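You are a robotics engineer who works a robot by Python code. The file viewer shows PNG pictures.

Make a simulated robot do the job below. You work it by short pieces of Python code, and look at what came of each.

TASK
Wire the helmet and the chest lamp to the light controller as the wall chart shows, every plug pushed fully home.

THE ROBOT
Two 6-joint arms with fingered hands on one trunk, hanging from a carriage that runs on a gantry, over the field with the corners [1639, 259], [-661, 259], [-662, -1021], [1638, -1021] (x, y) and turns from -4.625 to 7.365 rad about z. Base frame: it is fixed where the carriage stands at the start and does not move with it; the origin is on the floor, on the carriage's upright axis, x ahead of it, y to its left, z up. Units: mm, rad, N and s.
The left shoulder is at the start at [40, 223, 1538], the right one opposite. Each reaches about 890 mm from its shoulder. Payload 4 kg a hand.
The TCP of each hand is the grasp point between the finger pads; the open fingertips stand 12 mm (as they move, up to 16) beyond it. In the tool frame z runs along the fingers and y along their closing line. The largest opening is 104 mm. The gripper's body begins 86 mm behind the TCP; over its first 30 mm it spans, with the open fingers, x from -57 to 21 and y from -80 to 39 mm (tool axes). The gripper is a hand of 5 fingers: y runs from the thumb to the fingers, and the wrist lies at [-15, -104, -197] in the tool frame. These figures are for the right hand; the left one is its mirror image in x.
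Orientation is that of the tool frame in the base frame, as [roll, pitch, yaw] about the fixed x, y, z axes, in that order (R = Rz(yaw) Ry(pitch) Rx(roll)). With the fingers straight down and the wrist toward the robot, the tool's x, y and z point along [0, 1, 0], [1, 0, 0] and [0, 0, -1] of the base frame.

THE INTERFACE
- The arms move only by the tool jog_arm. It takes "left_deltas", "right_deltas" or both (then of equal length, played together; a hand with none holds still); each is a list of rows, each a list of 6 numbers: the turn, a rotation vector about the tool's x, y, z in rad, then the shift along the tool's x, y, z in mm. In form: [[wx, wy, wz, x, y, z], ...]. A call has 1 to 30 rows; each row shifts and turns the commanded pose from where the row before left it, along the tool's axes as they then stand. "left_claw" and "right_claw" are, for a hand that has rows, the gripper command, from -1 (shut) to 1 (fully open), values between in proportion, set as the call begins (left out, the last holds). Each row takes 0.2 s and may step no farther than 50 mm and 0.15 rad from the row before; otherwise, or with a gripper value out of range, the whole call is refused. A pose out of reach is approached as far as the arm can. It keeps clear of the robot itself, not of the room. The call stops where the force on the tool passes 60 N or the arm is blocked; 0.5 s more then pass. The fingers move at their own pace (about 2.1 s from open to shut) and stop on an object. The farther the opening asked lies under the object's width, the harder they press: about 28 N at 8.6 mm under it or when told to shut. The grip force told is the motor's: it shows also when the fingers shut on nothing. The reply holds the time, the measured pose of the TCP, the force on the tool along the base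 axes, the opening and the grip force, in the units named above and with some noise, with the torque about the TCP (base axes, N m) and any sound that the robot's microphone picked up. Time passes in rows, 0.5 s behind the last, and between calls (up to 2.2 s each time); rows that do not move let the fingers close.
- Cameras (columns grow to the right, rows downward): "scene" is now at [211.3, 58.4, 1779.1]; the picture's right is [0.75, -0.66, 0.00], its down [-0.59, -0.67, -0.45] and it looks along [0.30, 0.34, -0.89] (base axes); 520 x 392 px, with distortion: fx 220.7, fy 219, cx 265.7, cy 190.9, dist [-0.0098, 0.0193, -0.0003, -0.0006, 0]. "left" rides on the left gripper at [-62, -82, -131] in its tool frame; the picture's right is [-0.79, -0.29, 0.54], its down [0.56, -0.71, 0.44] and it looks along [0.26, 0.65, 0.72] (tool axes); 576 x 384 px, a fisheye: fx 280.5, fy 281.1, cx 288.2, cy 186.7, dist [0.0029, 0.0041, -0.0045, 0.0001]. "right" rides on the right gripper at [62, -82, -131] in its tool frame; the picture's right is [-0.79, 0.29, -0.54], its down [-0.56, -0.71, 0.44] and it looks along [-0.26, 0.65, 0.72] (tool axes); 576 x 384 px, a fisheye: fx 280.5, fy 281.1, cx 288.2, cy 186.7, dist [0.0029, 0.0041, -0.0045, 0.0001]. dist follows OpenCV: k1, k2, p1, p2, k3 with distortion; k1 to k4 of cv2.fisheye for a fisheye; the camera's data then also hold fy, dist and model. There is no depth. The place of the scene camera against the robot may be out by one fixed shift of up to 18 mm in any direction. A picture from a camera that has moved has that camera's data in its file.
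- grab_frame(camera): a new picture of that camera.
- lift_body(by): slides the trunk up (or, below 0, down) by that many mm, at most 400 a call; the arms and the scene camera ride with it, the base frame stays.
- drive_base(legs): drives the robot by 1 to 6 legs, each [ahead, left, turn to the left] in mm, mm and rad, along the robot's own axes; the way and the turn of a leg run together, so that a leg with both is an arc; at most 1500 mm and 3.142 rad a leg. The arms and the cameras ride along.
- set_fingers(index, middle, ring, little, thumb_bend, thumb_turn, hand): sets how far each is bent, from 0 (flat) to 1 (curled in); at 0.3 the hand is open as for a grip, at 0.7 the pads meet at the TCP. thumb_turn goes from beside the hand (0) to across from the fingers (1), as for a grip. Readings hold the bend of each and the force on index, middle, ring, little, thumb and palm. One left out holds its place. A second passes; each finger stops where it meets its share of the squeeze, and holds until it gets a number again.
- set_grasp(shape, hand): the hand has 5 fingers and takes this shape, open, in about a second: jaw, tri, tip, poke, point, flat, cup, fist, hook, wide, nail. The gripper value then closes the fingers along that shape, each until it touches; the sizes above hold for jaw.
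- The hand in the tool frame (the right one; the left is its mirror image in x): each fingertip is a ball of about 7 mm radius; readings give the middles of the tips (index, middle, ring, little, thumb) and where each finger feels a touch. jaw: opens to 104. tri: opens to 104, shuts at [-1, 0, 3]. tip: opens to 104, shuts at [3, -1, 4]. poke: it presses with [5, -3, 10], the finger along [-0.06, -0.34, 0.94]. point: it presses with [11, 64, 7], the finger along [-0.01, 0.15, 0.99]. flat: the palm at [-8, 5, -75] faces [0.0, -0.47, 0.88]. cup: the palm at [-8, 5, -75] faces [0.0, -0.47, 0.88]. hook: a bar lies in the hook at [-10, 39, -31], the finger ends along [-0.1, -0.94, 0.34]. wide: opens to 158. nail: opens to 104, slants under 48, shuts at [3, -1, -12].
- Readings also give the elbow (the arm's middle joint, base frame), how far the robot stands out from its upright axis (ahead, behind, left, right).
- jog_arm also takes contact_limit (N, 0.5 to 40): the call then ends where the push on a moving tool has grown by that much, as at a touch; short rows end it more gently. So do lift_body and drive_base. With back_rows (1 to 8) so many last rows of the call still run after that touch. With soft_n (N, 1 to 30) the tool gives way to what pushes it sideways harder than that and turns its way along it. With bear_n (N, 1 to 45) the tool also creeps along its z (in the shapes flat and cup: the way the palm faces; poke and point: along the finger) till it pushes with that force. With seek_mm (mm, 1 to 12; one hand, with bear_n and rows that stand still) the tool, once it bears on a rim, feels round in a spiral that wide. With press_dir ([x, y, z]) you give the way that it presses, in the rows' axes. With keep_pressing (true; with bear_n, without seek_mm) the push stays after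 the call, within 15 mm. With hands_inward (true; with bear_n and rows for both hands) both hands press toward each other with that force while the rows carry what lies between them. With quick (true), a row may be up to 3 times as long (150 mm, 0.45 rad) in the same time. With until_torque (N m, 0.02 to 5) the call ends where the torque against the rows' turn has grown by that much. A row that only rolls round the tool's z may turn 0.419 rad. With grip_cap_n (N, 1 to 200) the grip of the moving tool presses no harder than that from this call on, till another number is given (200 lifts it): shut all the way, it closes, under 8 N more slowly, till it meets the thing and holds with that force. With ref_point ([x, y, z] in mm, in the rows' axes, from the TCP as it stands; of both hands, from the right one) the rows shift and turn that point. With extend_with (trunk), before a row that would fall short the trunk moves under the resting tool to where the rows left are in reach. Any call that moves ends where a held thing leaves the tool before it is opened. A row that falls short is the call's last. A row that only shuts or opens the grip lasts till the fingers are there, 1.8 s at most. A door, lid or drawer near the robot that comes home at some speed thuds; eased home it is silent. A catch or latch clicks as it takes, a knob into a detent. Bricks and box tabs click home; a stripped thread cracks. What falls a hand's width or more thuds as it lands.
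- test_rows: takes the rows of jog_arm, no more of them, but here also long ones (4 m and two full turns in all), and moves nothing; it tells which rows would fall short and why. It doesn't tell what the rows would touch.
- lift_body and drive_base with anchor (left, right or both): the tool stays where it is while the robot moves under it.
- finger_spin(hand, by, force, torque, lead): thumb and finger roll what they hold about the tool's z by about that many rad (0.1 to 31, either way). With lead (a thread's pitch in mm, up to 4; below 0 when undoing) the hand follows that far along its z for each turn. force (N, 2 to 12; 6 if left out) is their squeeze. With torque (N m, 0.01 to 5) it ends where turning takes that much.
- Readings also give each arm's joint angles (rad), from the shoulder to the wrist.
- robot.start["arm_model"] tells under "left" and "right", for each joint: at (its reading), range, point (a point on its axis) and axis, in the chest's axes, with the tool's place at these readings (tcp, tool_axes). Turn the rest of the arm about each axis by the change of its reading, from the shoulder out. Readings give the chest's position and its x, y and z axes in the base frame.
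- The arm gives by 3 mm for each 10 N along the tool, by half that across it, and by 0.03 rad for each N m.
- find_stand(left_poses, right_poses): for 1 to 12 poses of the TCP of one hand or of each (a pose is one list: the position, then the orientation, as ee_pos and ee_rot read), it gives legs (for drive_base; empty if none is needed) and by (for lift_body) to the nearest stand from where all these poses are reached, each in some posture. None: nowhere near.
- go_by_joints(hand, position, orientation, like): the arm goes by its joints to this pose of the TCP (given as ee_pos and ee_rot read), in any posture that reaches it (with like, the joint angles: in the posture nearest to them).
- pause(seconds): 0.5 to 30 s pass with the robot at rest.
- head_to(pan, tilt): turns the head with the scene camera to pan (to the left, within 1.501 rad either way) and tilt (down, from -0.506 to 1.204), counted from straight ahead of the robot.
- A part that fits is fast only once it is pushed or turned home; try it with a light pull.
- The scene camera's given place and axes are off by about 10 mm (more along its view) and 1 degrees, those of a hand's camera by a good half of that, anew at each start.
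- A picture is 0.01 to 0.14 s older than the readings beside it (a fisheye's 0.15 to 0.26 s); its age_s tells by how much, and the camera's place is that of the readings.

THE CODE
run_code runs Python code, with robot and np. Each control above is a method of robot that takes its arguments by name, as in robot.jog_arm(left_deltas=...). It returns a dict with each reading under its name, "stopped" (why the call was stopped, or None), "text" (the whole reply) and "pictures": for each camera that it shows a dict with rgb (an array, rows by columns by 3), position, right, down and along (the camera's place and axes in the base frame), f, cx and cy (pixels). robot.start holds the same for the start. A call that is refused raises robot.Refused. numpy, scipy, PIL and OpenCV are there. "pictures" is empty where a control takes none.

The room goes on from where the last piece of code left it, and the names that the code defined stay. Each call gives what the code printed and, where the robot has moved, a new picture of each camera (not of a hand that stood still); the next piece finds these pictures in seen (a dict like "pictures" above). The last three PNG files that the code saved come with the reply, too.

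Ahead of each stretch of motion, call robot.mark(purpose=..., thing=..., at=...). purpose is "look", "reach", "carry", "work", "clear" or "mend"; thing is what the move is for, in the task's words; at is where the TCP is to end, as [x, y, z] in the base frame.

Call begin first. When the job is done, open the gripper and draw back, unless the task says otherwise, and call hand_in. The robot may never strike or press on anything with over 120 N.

Request:
begin()

```text
The code runs in /workdir/runs/start0.
time_s: 0.0
left_ee_pos: [404.4, 470.4, 1083.5]
left_ee_rot: [3.141, -0.001, 1.57]
left_wrist_force: [0.0, 0.4, -0.5]
left_wrist_torque: [0.0, -0.04, 0.02]
left_finger_gap: 103.5
left_finger_force: 0.0
left_shape: jaw
left_bend: [0.3, 0.3, 0.3, 0.3, 0.3, 0.98]
left_finger forces: [0.0, 0.1, 0.0, 0.0, 0.1, 0.1]
left_fingertips: [[-10.8, 57.4, 2.7], [9.0, 59.4, 4.8], [30.7, 58.9, 0.0], [55.0, 55.1, -18.1], [0.1, -59.2, 2.2]]
left_joint angles: [-0.417, 0.93, 0.0, 1.951, 0.581, -0.791, 0.431]
left_elbow: [-16.7, 500.4, 1337.9]
right_ee_pos: [618.3, 77.8, 980.4]
right_ee_rot: [3.142, 0.0, 1.571]
right_wrist_force: [-0.1, 0.1, -0.5]
right_wrist_torque: [0.0, 0.0, 0.01]
right_finger_gap: 103.6
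right_finger_force: 0.1
right_shape: jaw
right_bend: [0.3, 0.3, 0.3, 0.3, 0.3, 0.98]
right_finger forces: [0.0, 0.1, 0.1, 0.0, 0.0, 0.0]
right_fingertips: [[10.3, 58.5, 3.5], [-9.2, 59.1, 4.2], [-30.5, 58.8, 0.0], [-55.0, 54.4, -18.4], [0.4, -58.8, 2.4]]
right_joint angles: [0.953, -0.38, 0.0, 0.079, 2.381, 0.538, -2.335]
right_elbow: [319.2, -96.2, 1374.6]
trunk travel left (down, up): [-791.0, 9.0]
robot x, y, heading: [1.1, -0.2, 0.002]
stands out: [694.0, 94.0, 576.0, 295.0]
chest position: [-0.1, 0.4, 1537.8]
chest axes: [[1.0, 0.0, 0.0], [0.0, 1.0, 0.0], [0.0, 0.0, 1.0]]
head pan, tilt: [0.85, 1.103]
at 0 s; pictures: scene, right, left
```

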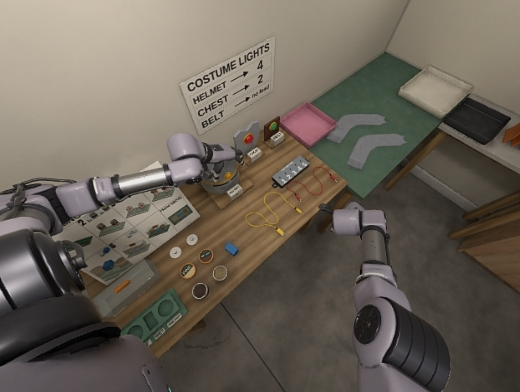

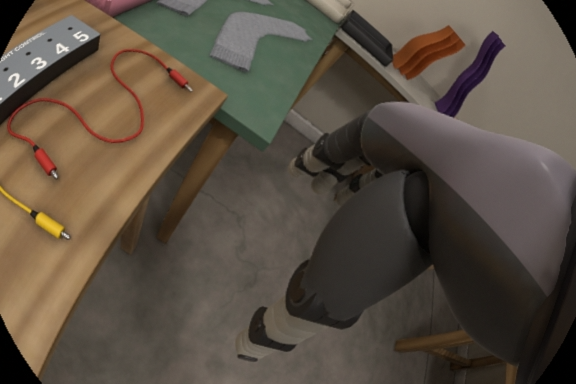

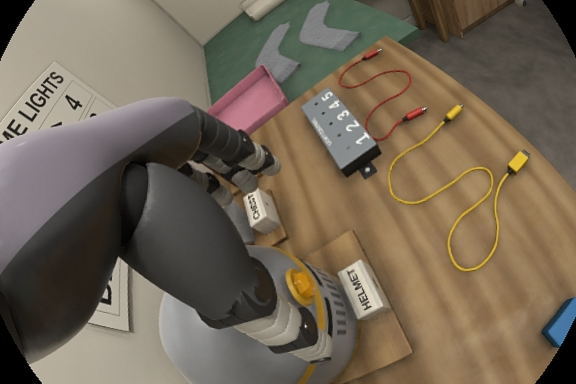

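```python
import numpy as np, cv2, json
from PIL import Image
s=robot.start
for k,v in s.items():
    if k not in('pictures','text'): print(k,v)
for c,p in s['pictures'].items():
    print(c,{k:v for k,v in p.items() if k!='rgb'})
    im=Image.fromarray(p['rgb']); im.resize((im.width*3,im.height*3),Image.LANCZOS).save(f'{c}0.png')
```

```text
stopped None
time_s 0.0
left_ee_pos [404.4, 470.4, 1083.5]
left_ee_rot [3.141, -0.001, 1.57]
left_wrist_force [0.0, 0.4, -0.5]
left_wrist_torque [0.0, -0.04, 0.02]
left_finger_gap 103.5
left_finger_force 0.0
left_shape jaw
left_bend [0.3, 0.3, 0.3, 0.3, 0.3, 0.98]
left_finger forces [0.0, 0.1, 0.0, 0.0, 0.1, 0.1]
left_fingertips [[-10.8, 57.4, 2.7], [9.0, 59.4, 4.8], [30.7, 58.9, 0.0], [55.0, 55.1, -18.1], [0.1, -59.2, 2.2]]
left_joint angles [-0.417, 0.93, 0.0, 1.951, 0.581, -0.791, 0.431]
left_elbow [-16.7, 500.4, 1337.9]
right_ee_pos [618.3, 77.8, 980.4]
right_ee_rot [3.142, 0.0, 1.571]
right_wrist_force [-0.1, 0.1, -0.5]
right_wrist_torque [0.0, 0.0, 0.01]
right_finger_gap 103.6
right_finger_force 0.1
right_shape jaw
right_bend [0.3, 0.3, 0.3, 0.3, 0.3, 0.98]
right_finger forces [0.0, 0.1, 0.1, 0.0, 0.0, 0.0]
right_fingertips [[10.3, 58.5, 3.5], [-9.2, 59.1, 4.2], [-30.5, 58.8, 0.0], [-55.0, 54.4, -18.4], [0.4, -58.8, 2.4]]
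right_joint angles [0.953, -0.38, 0.0, 0.079, 2.381, 0.538, -2.335]
right_elbow [319.2, -96.2, 1374.6]
trunk travel left (down, up) [-791.0, 9.0]
robot x, y, heading [1.1, -0.2, 0.002]
stands out [694.0, 94.0, 576.0, 295.0]
chest position [-0.1, 0.4, 1537.8]
chest axes [[1.0, 0.0, 0.0], [0.0, 1.0, 0.0], [0.0, 0.0, 1.0]]
head pan, tilt [0.85, 1.103]
arm_model {'left': {'at': [-0.41644, 0.93009, 0.0, 1.9511, 0.58102, -0.79116, 0.43162], 'range': [[-1.15192, 2.96706], [-0.40143, 2.56563], [0.0, 0.0], [0.03491, 2.51327], [-2.86234, 2.86234], [-2.00713, 2.00713], [-3.00197, 3.00197]], 'point': [[40.0, 152.3, 0.0], [40.0, 223.0, 0.0], [15.0, 305.8, -56.4], [-15.5, 498.9, -200.3], [80.8, 492.0, -237.3], [298.9, 486.3, -257.9], [332.0, 486.3, -301.8]], 'axis': [[0.0, -1.0, 0.0], [0.9145, 0.0, -0.4045], [0.0, 0.0, 0.0], [-0.3243, -0.5977, -0.7332], [-0.939, 0.2975, 0.1727], [-0.3341, -0.9083, -0.2518], [-0.6018, 0.0, 0.7987]], 'slides': [False, False, False, False, False, False, False], 'tcp': [403.3, 471.3, -455.1], 'tool_axes': [[0.0, 1.0, 0.0], [1.0, 0.0, 0.0], [0.0, 0.0, -1.0]]}, 'right': {'at': [0.95312, -0.37978, 0.0, 0.07784, 2.37993, 0.53739, -2.33525], 'range': [[-1.15192, 2.96706], [-0.40143, 2.56563], [0.0, 0.0], [0.03491, 2.51327], [-2.86234, 2.86234], [-2.00713, 2.00713], [-3.00197, 3.00197]], 'point': [[40.0, -152.4, 0.0], [40.0, -223.0, 0.0], [118.2, -184.7, -55.5], [318.1, -95.4, -160.4], [381.5, -58.0, -233.0], [513.4, 62.9, -359.5], [546.5, 62.9, -403.4]], 'axis': [[0.0, -1.0, 0.0], [-0.5791, 0.0, -0.8152], [0.0, 0.0, 0.0], [0.3022, -0.9287, -0.2147], [0.7999, 0.3696, -0.4729], [-0.5766, 0.692, -0.4343], [0.6018, 0.0001, -0.7987]], 'slides': [False, False, False, False, False, False, False], 'tcp': [617.8, 77.9, -556.7], 'tool_axes': [[-0.0001, 1.0, 0.0], [1.0,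 0.0001, -0.0001], [-0.0001, 0.0, -1.0]]}}
scene {'position': array([ 211.3,   58.4, 1779.1]), 'right': array([ 0.7511, -0.6602,  0.    ]), 'down': array([-0.5896, -0.6707, -0.4501]), 'along': array([ 0.2972,  0.3381, -0.893 ]), 'f': 220.7, 'cx': 265.7, 'cy': 190.9, 'fy': 219.0, 'dist': array([-0.0098,  0.0193, -0.0003, -0.0006,  0.    ]), 'model': 'radial', 'age_s': 0.11}
right {'position': array([ 535.8,  139.5, 1113.6]), 'right': array([ 0.2876, -0.7891,  0.5428]), 'down': array([-0.7042, -0.5583, -0.4386]), 'along': array([ 0.6491, -0.2561, -0.7163]), 'f': 280.5, 'cx': 288.2, 'cy': 186.7, 'fy': 281.1, 'dist': array([ 0.0029,  0.0041, -0.0045,  0.0001]), 'model': 'fisheye', 'age_s': 0.173}
left {'position': array([ 322.5,  410.1, 1213.6]), 'right': array([-0.2888, -0.7889, -0.5426]), 'down': array([-0.7068,  0.5579, -0.435 ]), 'along': array([ 0.6459,  0.2579, -0.7186]), 'f': 280.5, 'cx': 288.2, 'cy': 186.7, 'fy': 281.1, 'dist': array([ 0.0029,  0.0041, -0.0045,  0.0001]), 'model': 'fisheye', 'age_s': 0.185}
at 0 s; pictures: scene0.png, right0.png, left0.png
```

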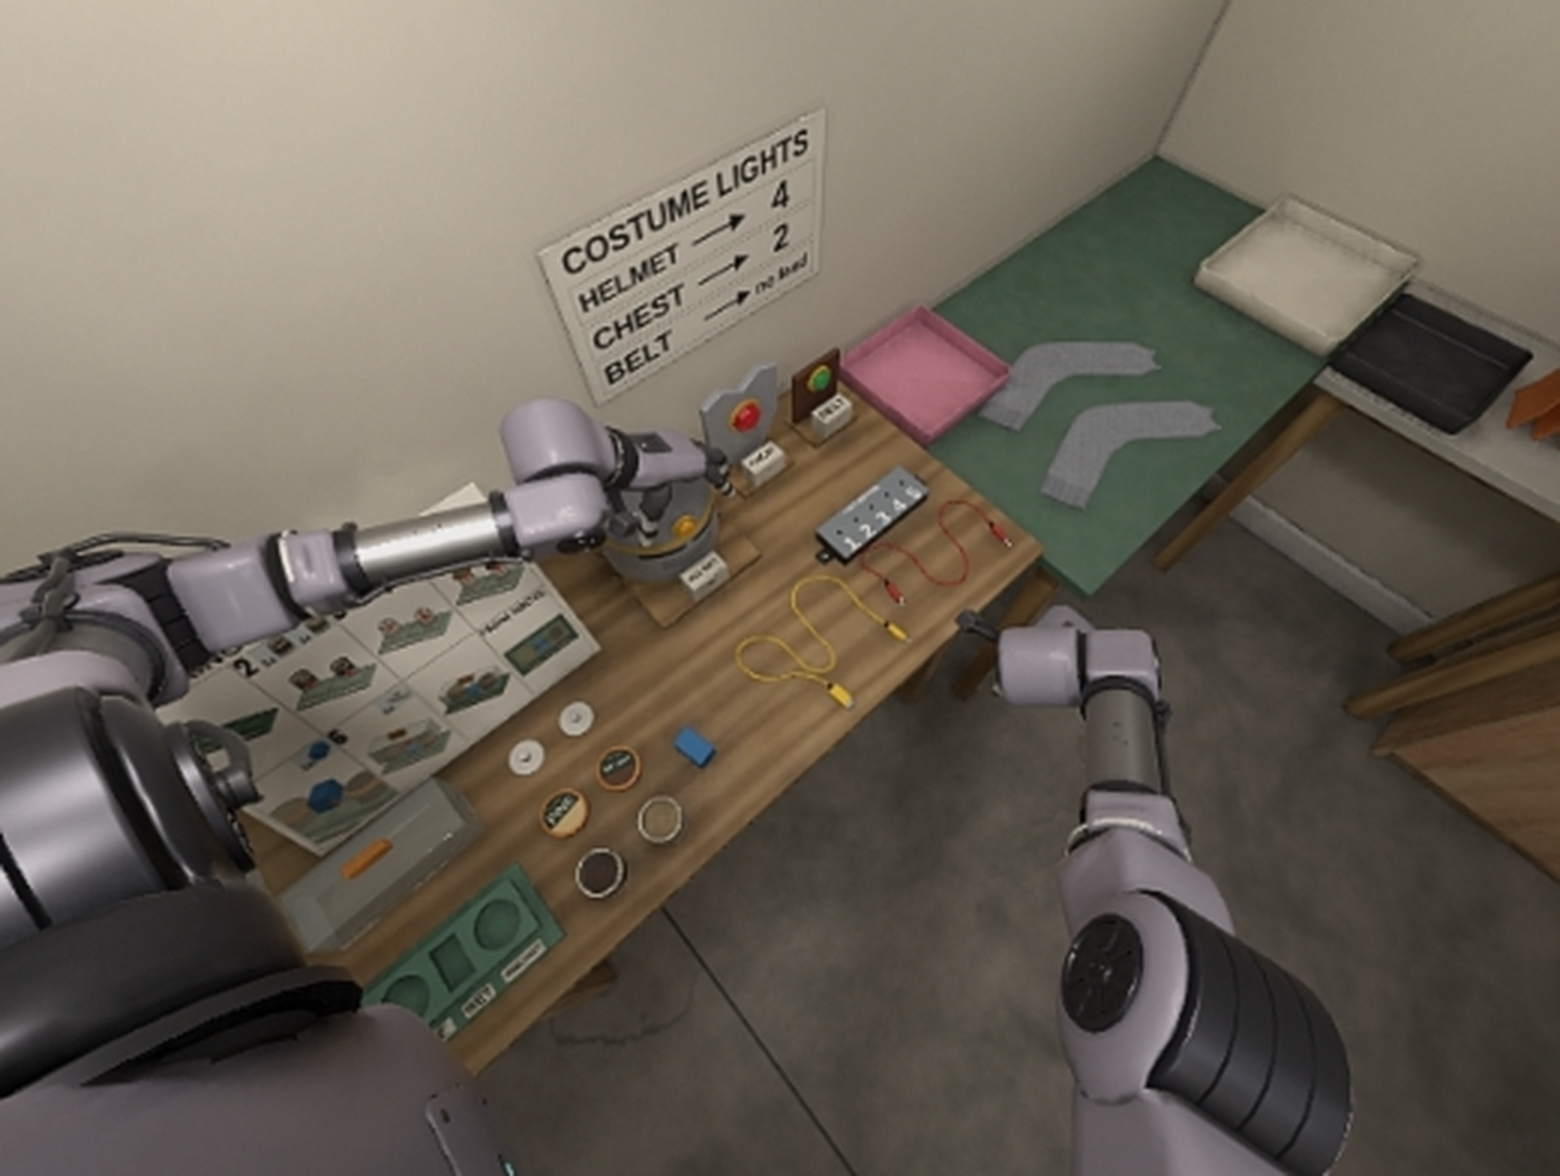

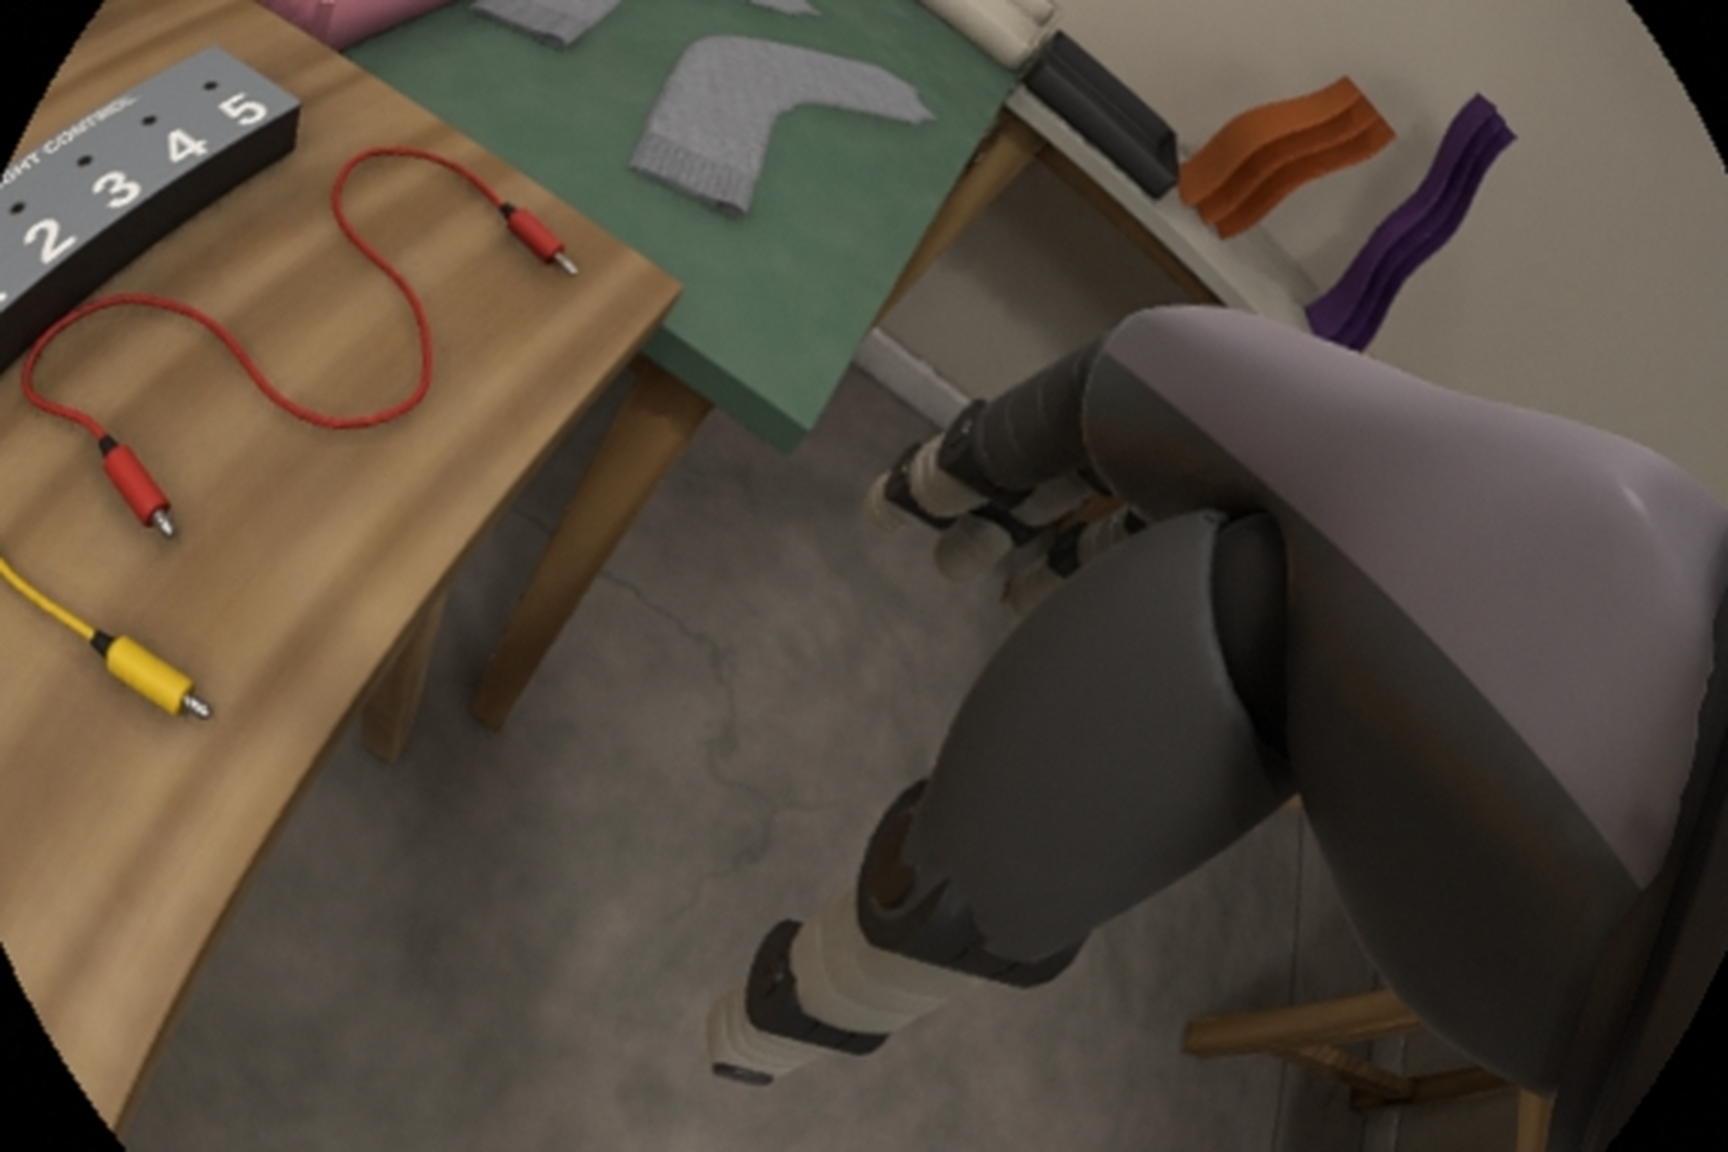

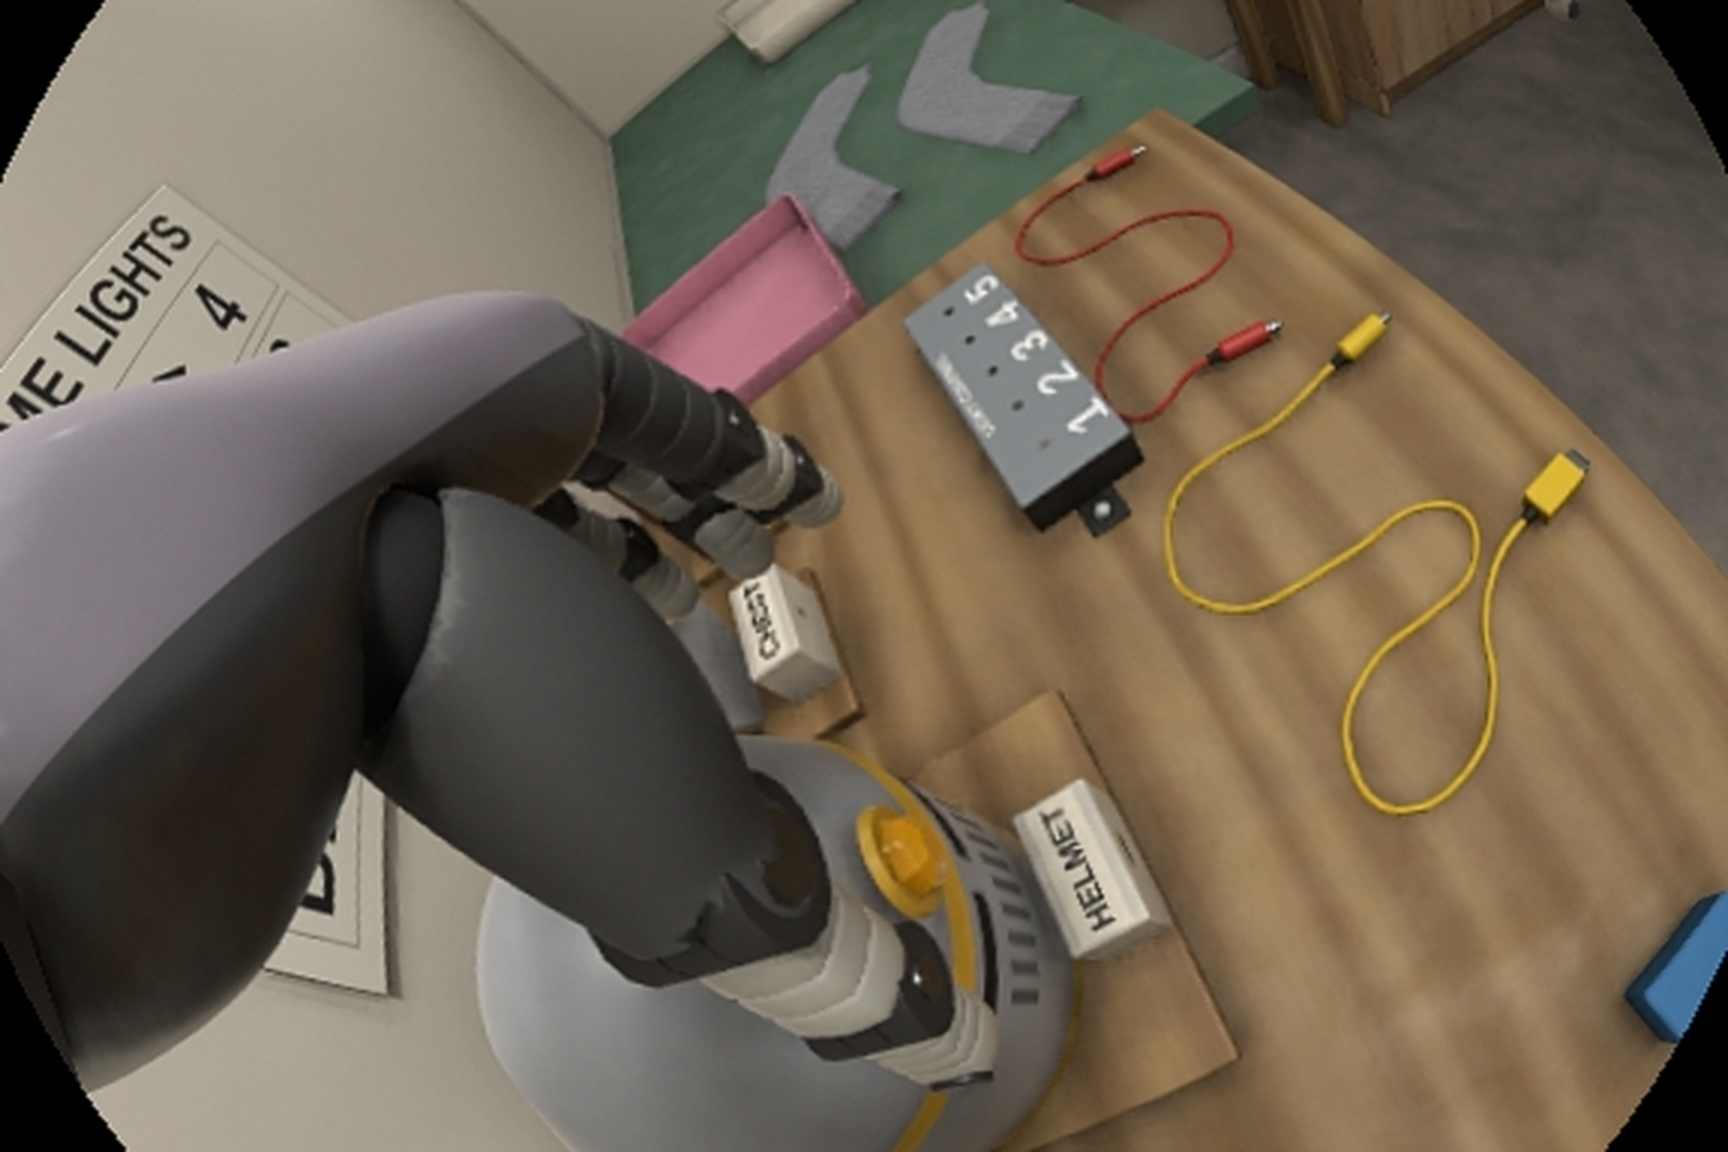

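```python
lib = r'''
import numpy as np, cv2
from PIL import Image, ImageDraw
from scipy.spatial.transform import Rotation as Rot
def camR(p): return np.array([p['right'],p['down'],p['along']],float).T
def Kmat(p): return np.array([[p['f'],0,p['cx']],[0,p.get('fy',p['f']),p['cy']],[0,0,1.]])
def ray(p,uv):
    uv=np.array(uv,float).reshape(-1,1,2)
    if p['model']=='fisheye':
        d=np.array(p['dist']);x=(uv[:,0,0]-p['cx'])/p['f'];y=(uv[:,0,1]-p['cy'])/p['fy']
        rd=np.hypot(x,y);th=rd.copy()
        for i in range(20):
            th=rd/(1+d[0]*th**2+d[1]*th**4+d[2]*th**6+d[3]*th**8)
        s=np.sin(th)/np.maximum(rd,1e-9)
        v=np.stack([x*s,y*s,np.cos(th)],1)
    else:
        n=cv2.undistortPoints(uv,Kmat(p),np.array(p['dist']))[:,0]
        v=np.c_[n,np.ones(len(n))]
    v=v@camR(p).T
    v/=np.linalg.norm(v,axis=1,keepdims=True)
    return v[0] if len(v)==1 else v
def proj(p,P):
    P=np.array(P,float).reshape(-1,3)
    c=(P-np.array(p['position']))@np.linalg.inv(camR(p)).T
    d=np.array(p['dist'])
    if p['model']=='fisheye':
        r=np.hypot(c[:,0],c[:,1]);th=np.arctan2(r,c[:,2])
        td=th*(1+d[0]*th**2+d[1]*th**4+d[2]*th**6+d[3]*th**8)
        uv=np.stack([p['cx']+p['f']*td*c[:,0]/np.maximum(r,1e-9),p['cy']+p['fy']*td*c[:,1]/np.maximum(r,1e-9)],1)
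    else:
        uv=cv2.projectPoints(c.reshape(-1,1,3),np.zeros(3),np.zeros(3),Kmat(p),d)[0][:,0]
    return uv[0] if len(uv)==1 else uv
def onz(p,uv,z):
    v=ray(p,uv);o=np.array(p['position'])
    if v.ndim==1: return o+v*(z-o[2])/v[2]
    return o+v*((z-o[2])/v[:,2:3])
def onplane(p,uv,P0,n):
    v=ray(p,uv);o=np.array(p['position']);n=np.array(n,float)
    return o+v*((np.array(P0)-o)@n)/(v@n)
def tri(obs):
    A=np.zeros((3,3));b=np.zeros(3);L=[]
    for p,uv in obs:
        v=ray(p,uv);o=np.array(p['position']);M=np.eye(3)-np.outer(v,v);A+=M;b+=M@o;L.append((M,o))
    X=np.linalg.solve(A,b)
    return X,[round(float(np.linalg.norm(M@(X-o))),1) for M,o in L]
def crop(p,box,k,name,pts=None,grid=10,gamma=1.0):
    x0,y0,x1,y1=box
    a=np.clip(p['rgb'].astype(float),0,255)
    a=(255*(a/255)**gamma).astype(np.float32)
    M=np.array([[k,0,-x0*k],[0,k,-y0*k]],float)
    b=cv2.warpAffine(a,M,(int((x1-x0)*k),int((y1-y0)*k)),flags=cv2.INTER_CUBIC)
    im=Image.fromarray(np.clip(b,0,255).astype(np.uint8));d=ImageDraw.Draw(im)
    if grid:
        for x in range(int(np.ceil(x0/grid))*grid,int(x1),grid):
            d.line([((x-x0)*k,0),((x-x0)*k,8)],fill=(0,255,255));d.text(((x-x0)*k+2,8),str(x),fill=(0,255,255))
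        for y in range(int(np.ceil(y0/grid))*grid,int(y1),grid):
            d.line([(0,(y-y0)*k),(8,(y-y0)*k)],fill=(0,255,255));d.text((10,(y-y0)*k-4),str(y),fill=(0,255,255))
    if pts is not None:
        for u,v in np.array(pts).reshape(-1,2):
            X,Y=(u-x0)*k,(v-y0)*k
            d.ellipse([X-2,Y-2,X+2,Y+2],outline=(0,255,0))
    im.save(name)
def rpy2R(r): return Rot.from_euler('xyz',r).as_matrix()
def R2rpy(R): return Rot.from_matrix(R).as_euler('xyz')
'''
open('lib.py','w').write(lib); exec(lib)
np.set_printoptions(precision=2,suppress=True,linewidth=160)
def avg(cam,n=8):
    fr=[]
    for i in range(n):
        r=robot.grab_frame(camera=cam); fr.append(r['pictures'][cam])
    p=dict(fr[-1]); p['rgb']=np.mean([f['rgb'].astype(float) for f in fr],0)
    for k in('position','right','down','along'): p[k]=np.mean([f[k] for f in fr],0)
    p['reading']={k:v for k,v in r.items() if k not in('pictures','text')}
    return p
r=robot.grab_frame(camera='scene'); print(r['text'])
S0=avg('scene');L0=avg('left');R0=avg('right')
print(L0['reading'].get('time_s'))
crop(S0,(200,110,360,245),9,'a.png')
crop(L0,(290,30,540,280),5,'b.png')
crop(R0,(0,0,240,260),5,'c.png')
```

```text
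taken
None
at 0 s; pictures: a.png, b.png, c.png
```

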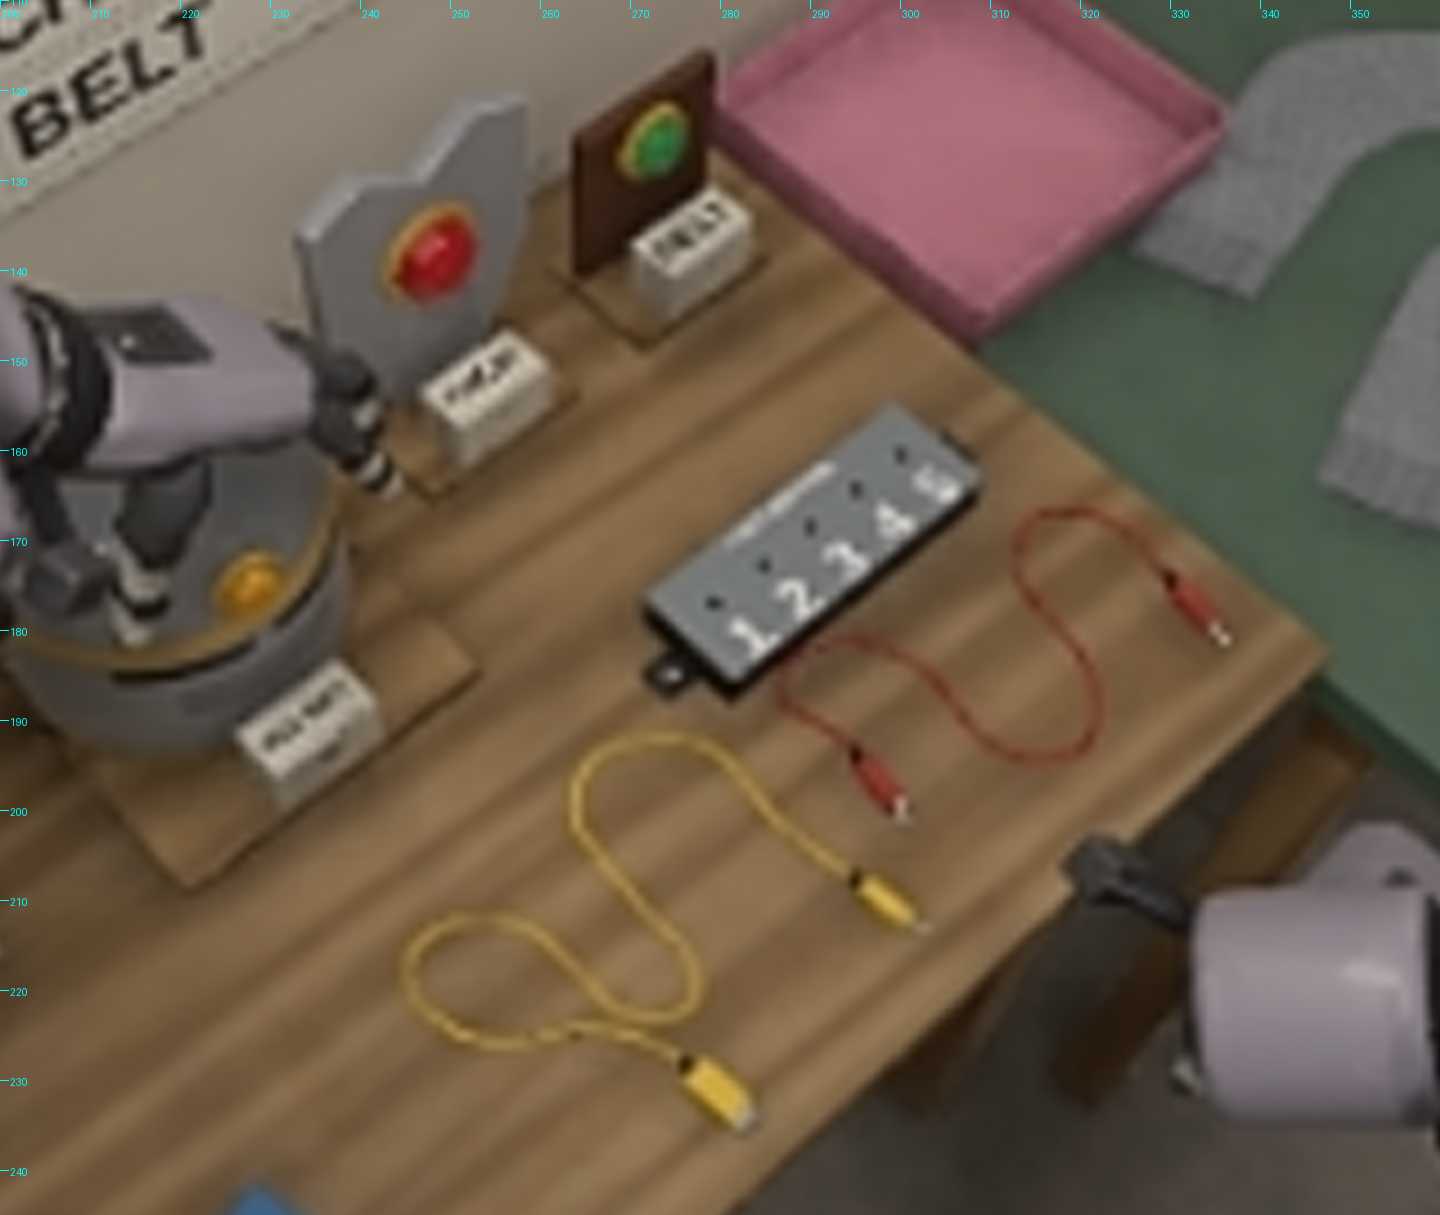

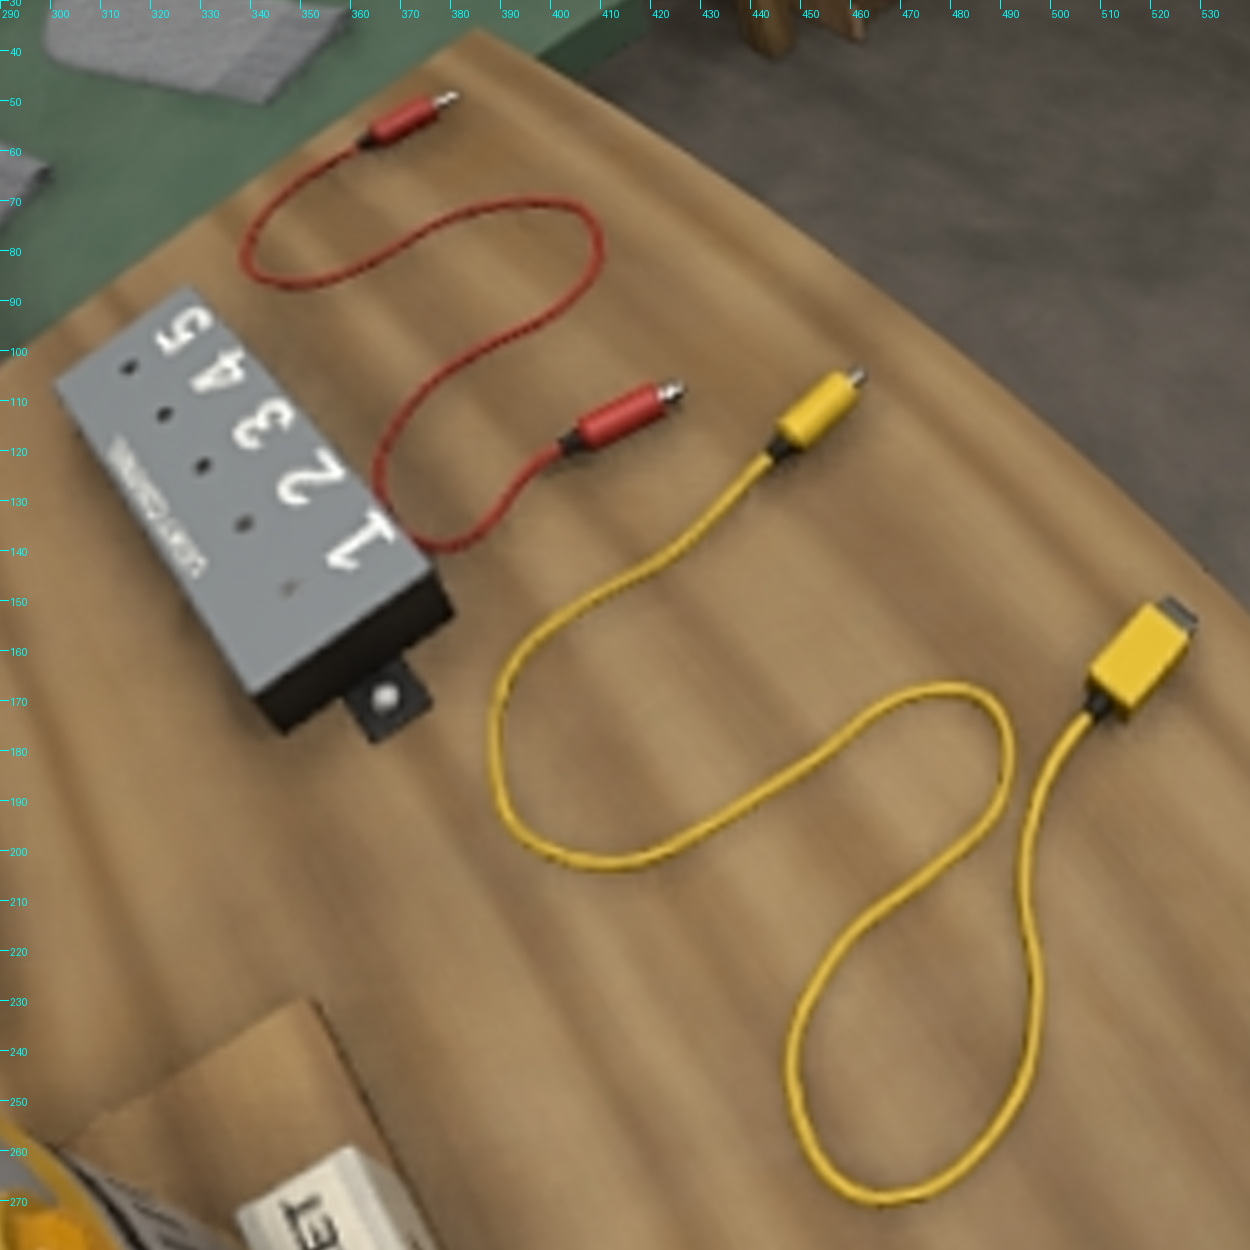

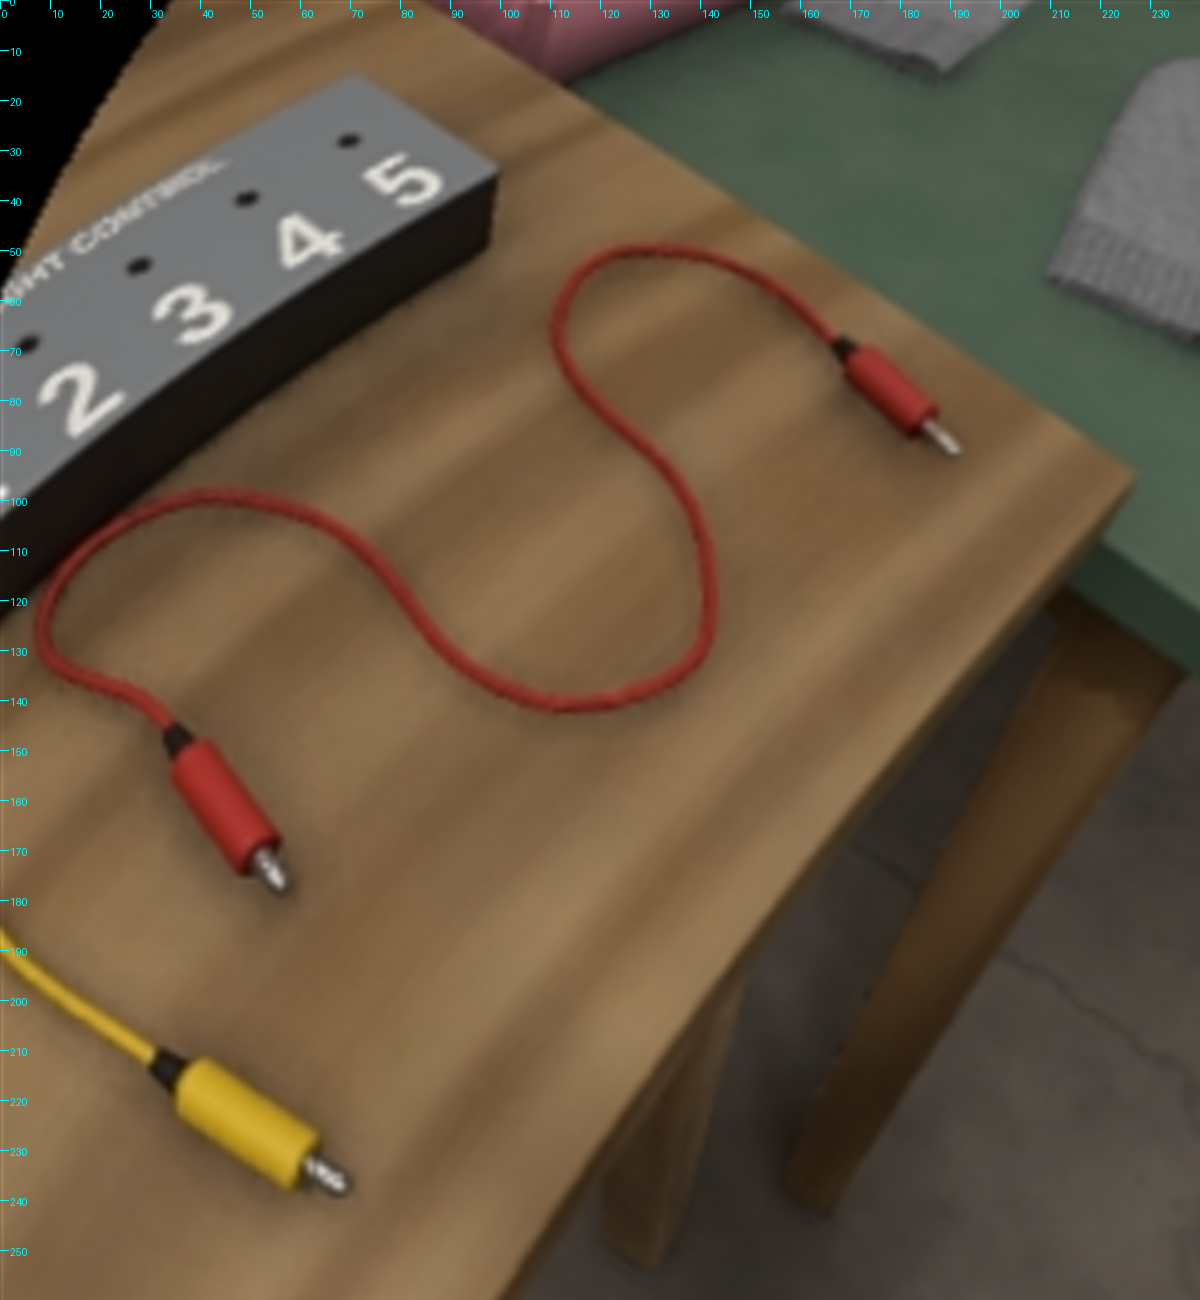

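```python
C={
'h5':((300.2,160.5),(315.8,103.5),(69.8,28.2)),
'h4':((295.2,164.3),(323,112.7),(49.3,39.8)),
'h3':((290,168.5),(330.6,123),(27.8,53.2)),
'h2':((285,172.8),(338.8,134.7),(5.4,69)),
'h1':((279.3,177),(347.8,147.3),None),
'corner':((347.5,182.5),(385.5,35.8),(227.5,94.8)),
'ctrl_bR':((299.4,154.6),(326.8-26.4+0.3,106.6),(71.2,14.3)),
'ctrl_fR':((309,163),(326.8,87),(99.6,33.5)),
'ctrl_fL':((281.4,186),(376,143.2),None),
'ctrl_bL':((271.6,177),(340,168.4),None),
'rA_tip':((336.5,181.3),(381.3,48.8),(191.8,90.3)),
'rA_relief':((330,174.2),(363.2,58),(168.6,69.8)),
'rB_tip':((300.6,200.8),(426.3,107.6),(56.8,177.8)),
'rB_relief':((295.2,193.7),(404,118.3),(35.4,147.6)),
'yA_tip':((303,213.2),(462.6,104.2),(69.3,237.8)),
'yA_relief':((295,207.8),(445.7,120.2),(33.4,214)),
'yU_tip':((283.3,234.6),(526.6,151.6),None),
'yU_relief':((276.2,228),(509.8,171.4),None),
}
for k,(a,b,c) in C.items():
    o=[(S0,a),(L0,b)]+([(R0,c)] if c else [])
    print(k,'all',*tri(o),' LR',*(tri(o[1:]) if c else ()))
crop(L0,(220,170,420,360),6,'b.png')
crop(S0,(170,30,290,145),9,'a.png')
```

```text
h5 all [754.03 413.28 877.92] [3.7, 2.9, 2.6]  LR [757.9  413.47 876.56] [1.6, 1.6]
h4 all [719.33 413.12 877.82] [3.6, 2.8, 2.5]  LR [722.31 412.77 876.87] [1.6, 1.6]
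h3 all [684.19 412.78 877.75] [4.2, 3.2, 2.6]  LR [687.42 412.55 876.92] [1.6, 1.6]
h2 all [649.76 412.47 876.97] [4.1, 3.5, 2.0]  LR [652.68 412.7  876.49] [1.7, 1.7]
h1 all [605.66 410.84 889.75] [3.1, 3.1]  LR
corner all [850.94 185.47 848.91] [3.2, 2.7, 2.1]  LR [858.38 184.94 845.12] [0.4, 0.4]
ctrl_bR all [776.84 441.36 877.26] [3.6, 2.5, 2.6]  LR [780.81 441.73 875.88] [1.3, 1.3]
ctrl_fR all [776.92 375.19 877.09] [4.0, 3.4, 2.9]  LR [782.13 375.76 875.06] [1.7, 1.7]
ctrl_fL all [584.   372.07 883.7 ] [4.3, 4.3]  LR
ctrl_bL all [580.66 436.92 887.86] [4.8, 4.8]  LR
rA_tip all [811.71 224.43 853.73] [2.3, 2.2, 0.5]  LR [814.63 224.91 852.59] [0.8, 0.8]
rA_relief all [816.22 270.22 856.9 ] [1.8, 2.3, 1.0]  LR [819.2  270.53 855.57] [1.3, 1.3]
rB_tip all [609.46 265.17 853.46] [3.3, 2.6, 1.0]  LR [611.23 265.32 853.7 ] [1.0, 1.0]
rB_relief all [616.72 307.25 855.28] [4.1, 2.7, 1.7]  LR [619.09 307.5  855.33] [0.8, 0.8]
yA_tip all [572.87 215.86 853.44] [2.8, 2.0, 0.9]  LR [573.64 216.61 854.7 ] [0.5, 0.5]
yA_relief all [566.53 258.41 853.57] [4.6, 2.7, 1.9]  LR [568.4  259.04 854.89] [0.3, 0.3]
yU_tip all [440.94 201.54 855.2 ] [4.5, 4.5]  LR
yU_relief all [436.67 242.97 854.85] [3.1, 3.1]  LR
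at 0 s; pictures: b.png, a.png
```

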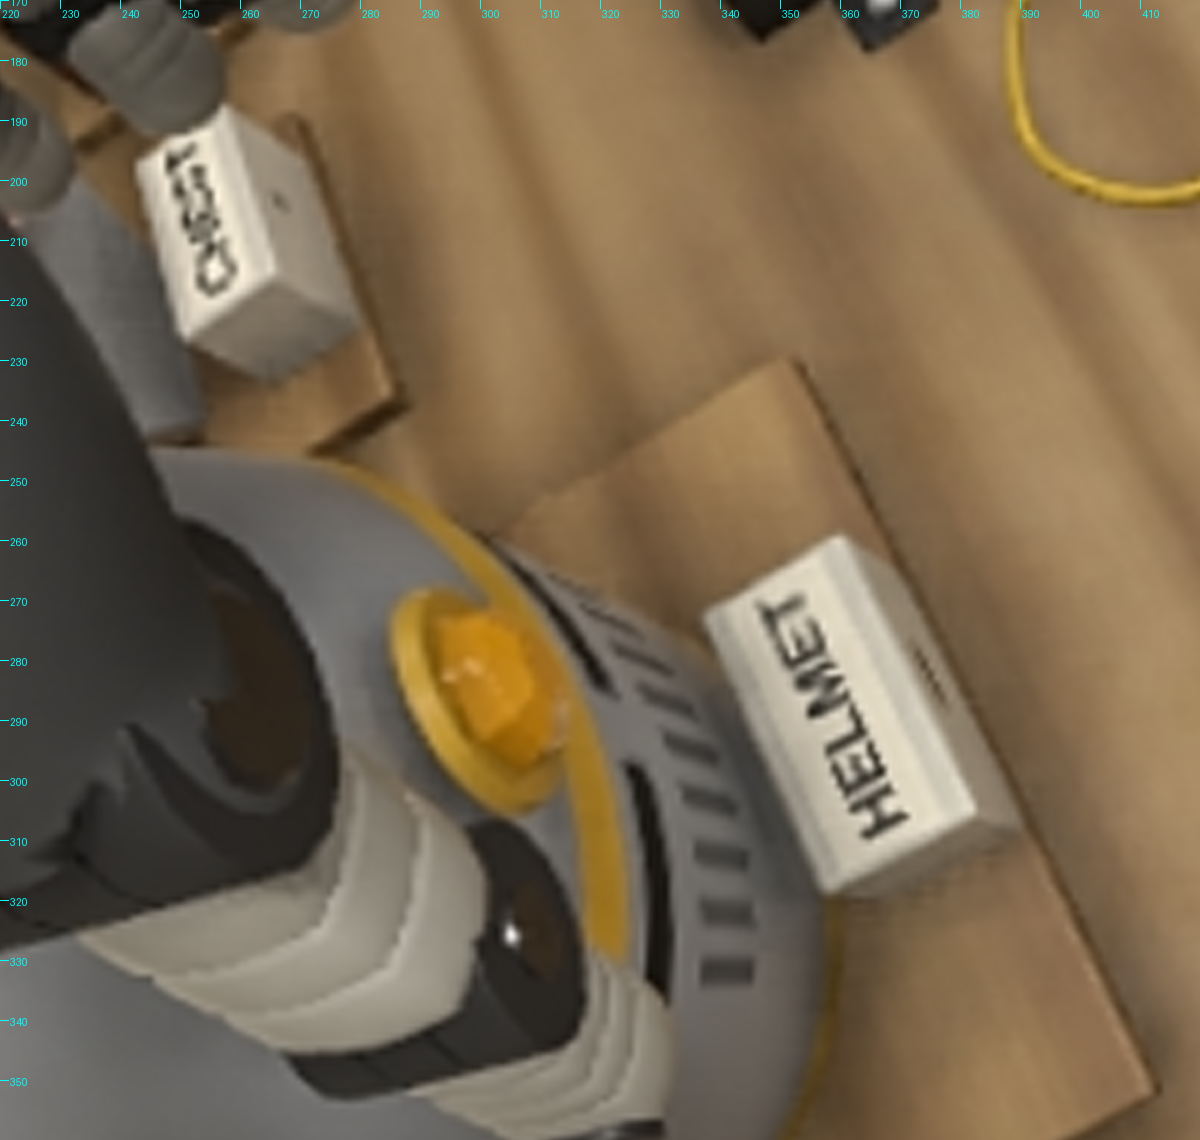

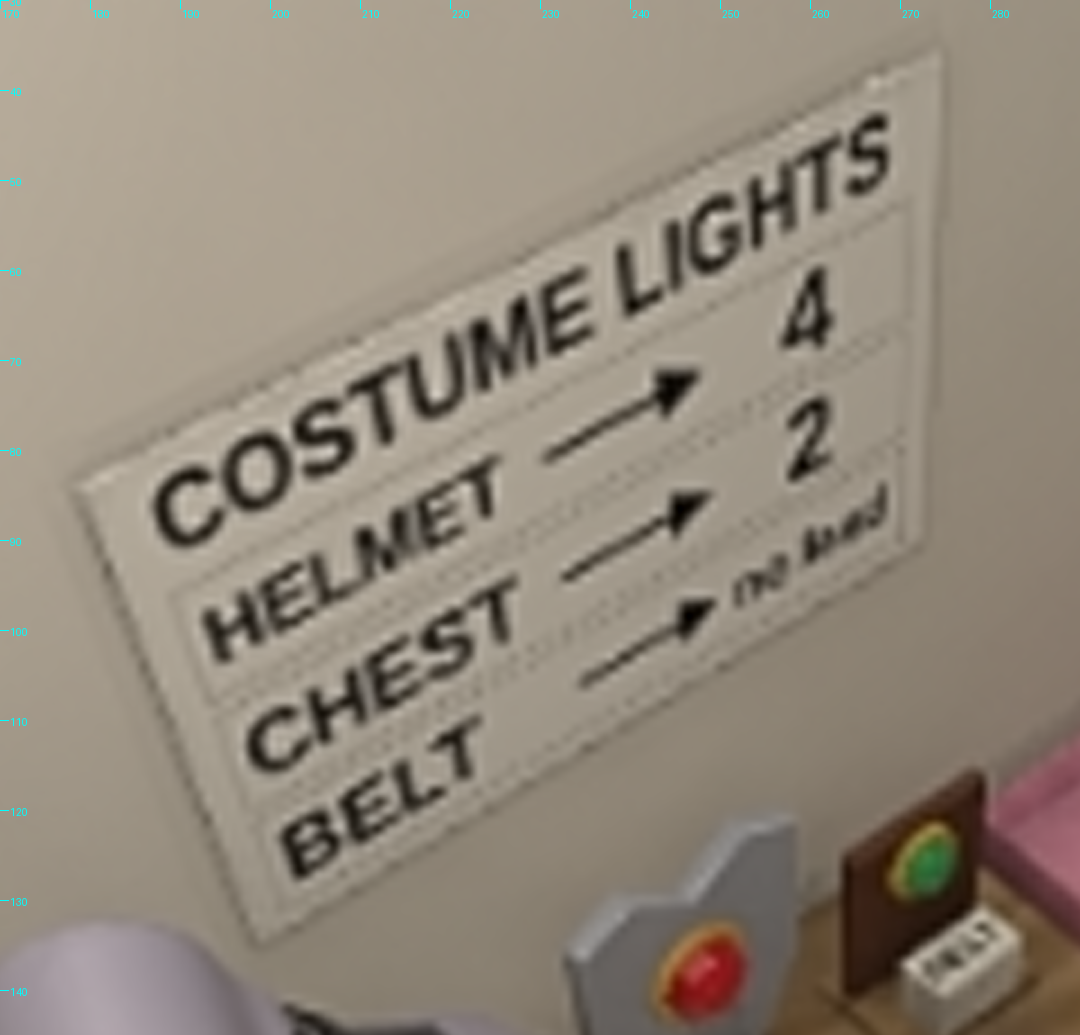

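```python
R0=avg('right',16);L0=avg('left',16);S0=avg('scene',16)
def rectify(p,P0,ax,ay,w,h,k):
    xs=(np.arange(int(w*k))/k-w/2);ys=(np.arange(int(h*k))/k-h/2)
    X,Y=np.meshgrid(xs,ys)
    P=np.array(P0)+X[...,None]*np.array(ax)+Y[...,None]*np.array(ay)
    uv=proj(p,P.reshape(-1,3)).reshape(X.shape+(2,)).astype(np.float32)
    return np.clip(cv2.remap(p['rgb'].astype(np.float32),uv[...,0],uv[...,1],cv2.INTER_CUBIC),0,255).astype(np.uint8)
def side(p,A,B,w=70,h=26,k=10):
    A=np.array(A,float);B=np.array(B,float);m=(A+B)/2;ax=(B-A)/np.linalg.norm(B-A)
    v=m-p['position'];ay=np.cross(v,ax);ay/=np.linalg.norm(ay)
    im=rectify(p,m,ax,ay,w,h,k).copy()
    for i in range(0,w,5): im[:6 if i%10 else 12,i*k]=(0,255,255)
    for i in range(0,h,1): im[i*k,:4 if (i-h//2)%5 else 12]=(0,255,255)
    return im
P={'rA':([819.2,270.5,855],[814.6,224.9,853.5]),'rB':([619.1,307.5,855],[611.2,265.3,854]),'yA':([568.4,259,855],[573.6,216.6,854.5])}
Image.fromarray(np.vstack([np.hstack([side(R0,*P[k]),side(L0,*P[k])]) for k in P])).save('a.png')
D={'Hb_fR':((237.3,183.3),(360,259)),'Hb_fL':((230.8,196.7),(382.7,305.3)),'Hb_bL':((226,192),(357.6,318.8)),
'Hslot':((236.3,193.5),(375,282.5)),'Hbase_fR':((253.3,185),(351.7,229.2)),'Hbase_fL':((220.8,208.2),(412.5,351.5)),
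'Cb_fL':((250.8,157.5),(265.8,215.7)),'Cb_bL':((246.6,153.4),(250.8,226.8)),'Cb_fR':((261,151),(257.5,187.7)),'Cbase_fL':((248.2,165.2),(286,235.5))}
for k,(a,b) in D.items(): print(k,*tri([(S0,a),(L0,b)]))
crop(S0,(215,140,270,210),16,'b.png',grid=5)
```

```text
Hb_fR [ 405.95  453.38 1001.03] [1.4, 1.4]
Hb_fL [375.42 472.9  897.15] [5.4, 5.4]
Hb_bL [374.11 505.48 897.93] [6.1, 6.1]
Hslot [401.53 466.78 905.63] [5.4, 5.4]
Hbase_fR [494.99 467.95 869.7 ] [4.8, 4.8]
Hbase_fL [313.04 474.59 853.22] [4.7, 4.7]
Cb_fL [559.22 560.31 927.05] [0.6, 0.6]
Cb_bL [559.81 591.64 925.43] [0.4, 0.4]
Cb_fR [625.03 564.35 916.76] [1.3, 1.3]
Cbase_fL [537.39 557.56 888.11] [1.5, 1.5]
at 0 s; pictures: a.png, b.png
```

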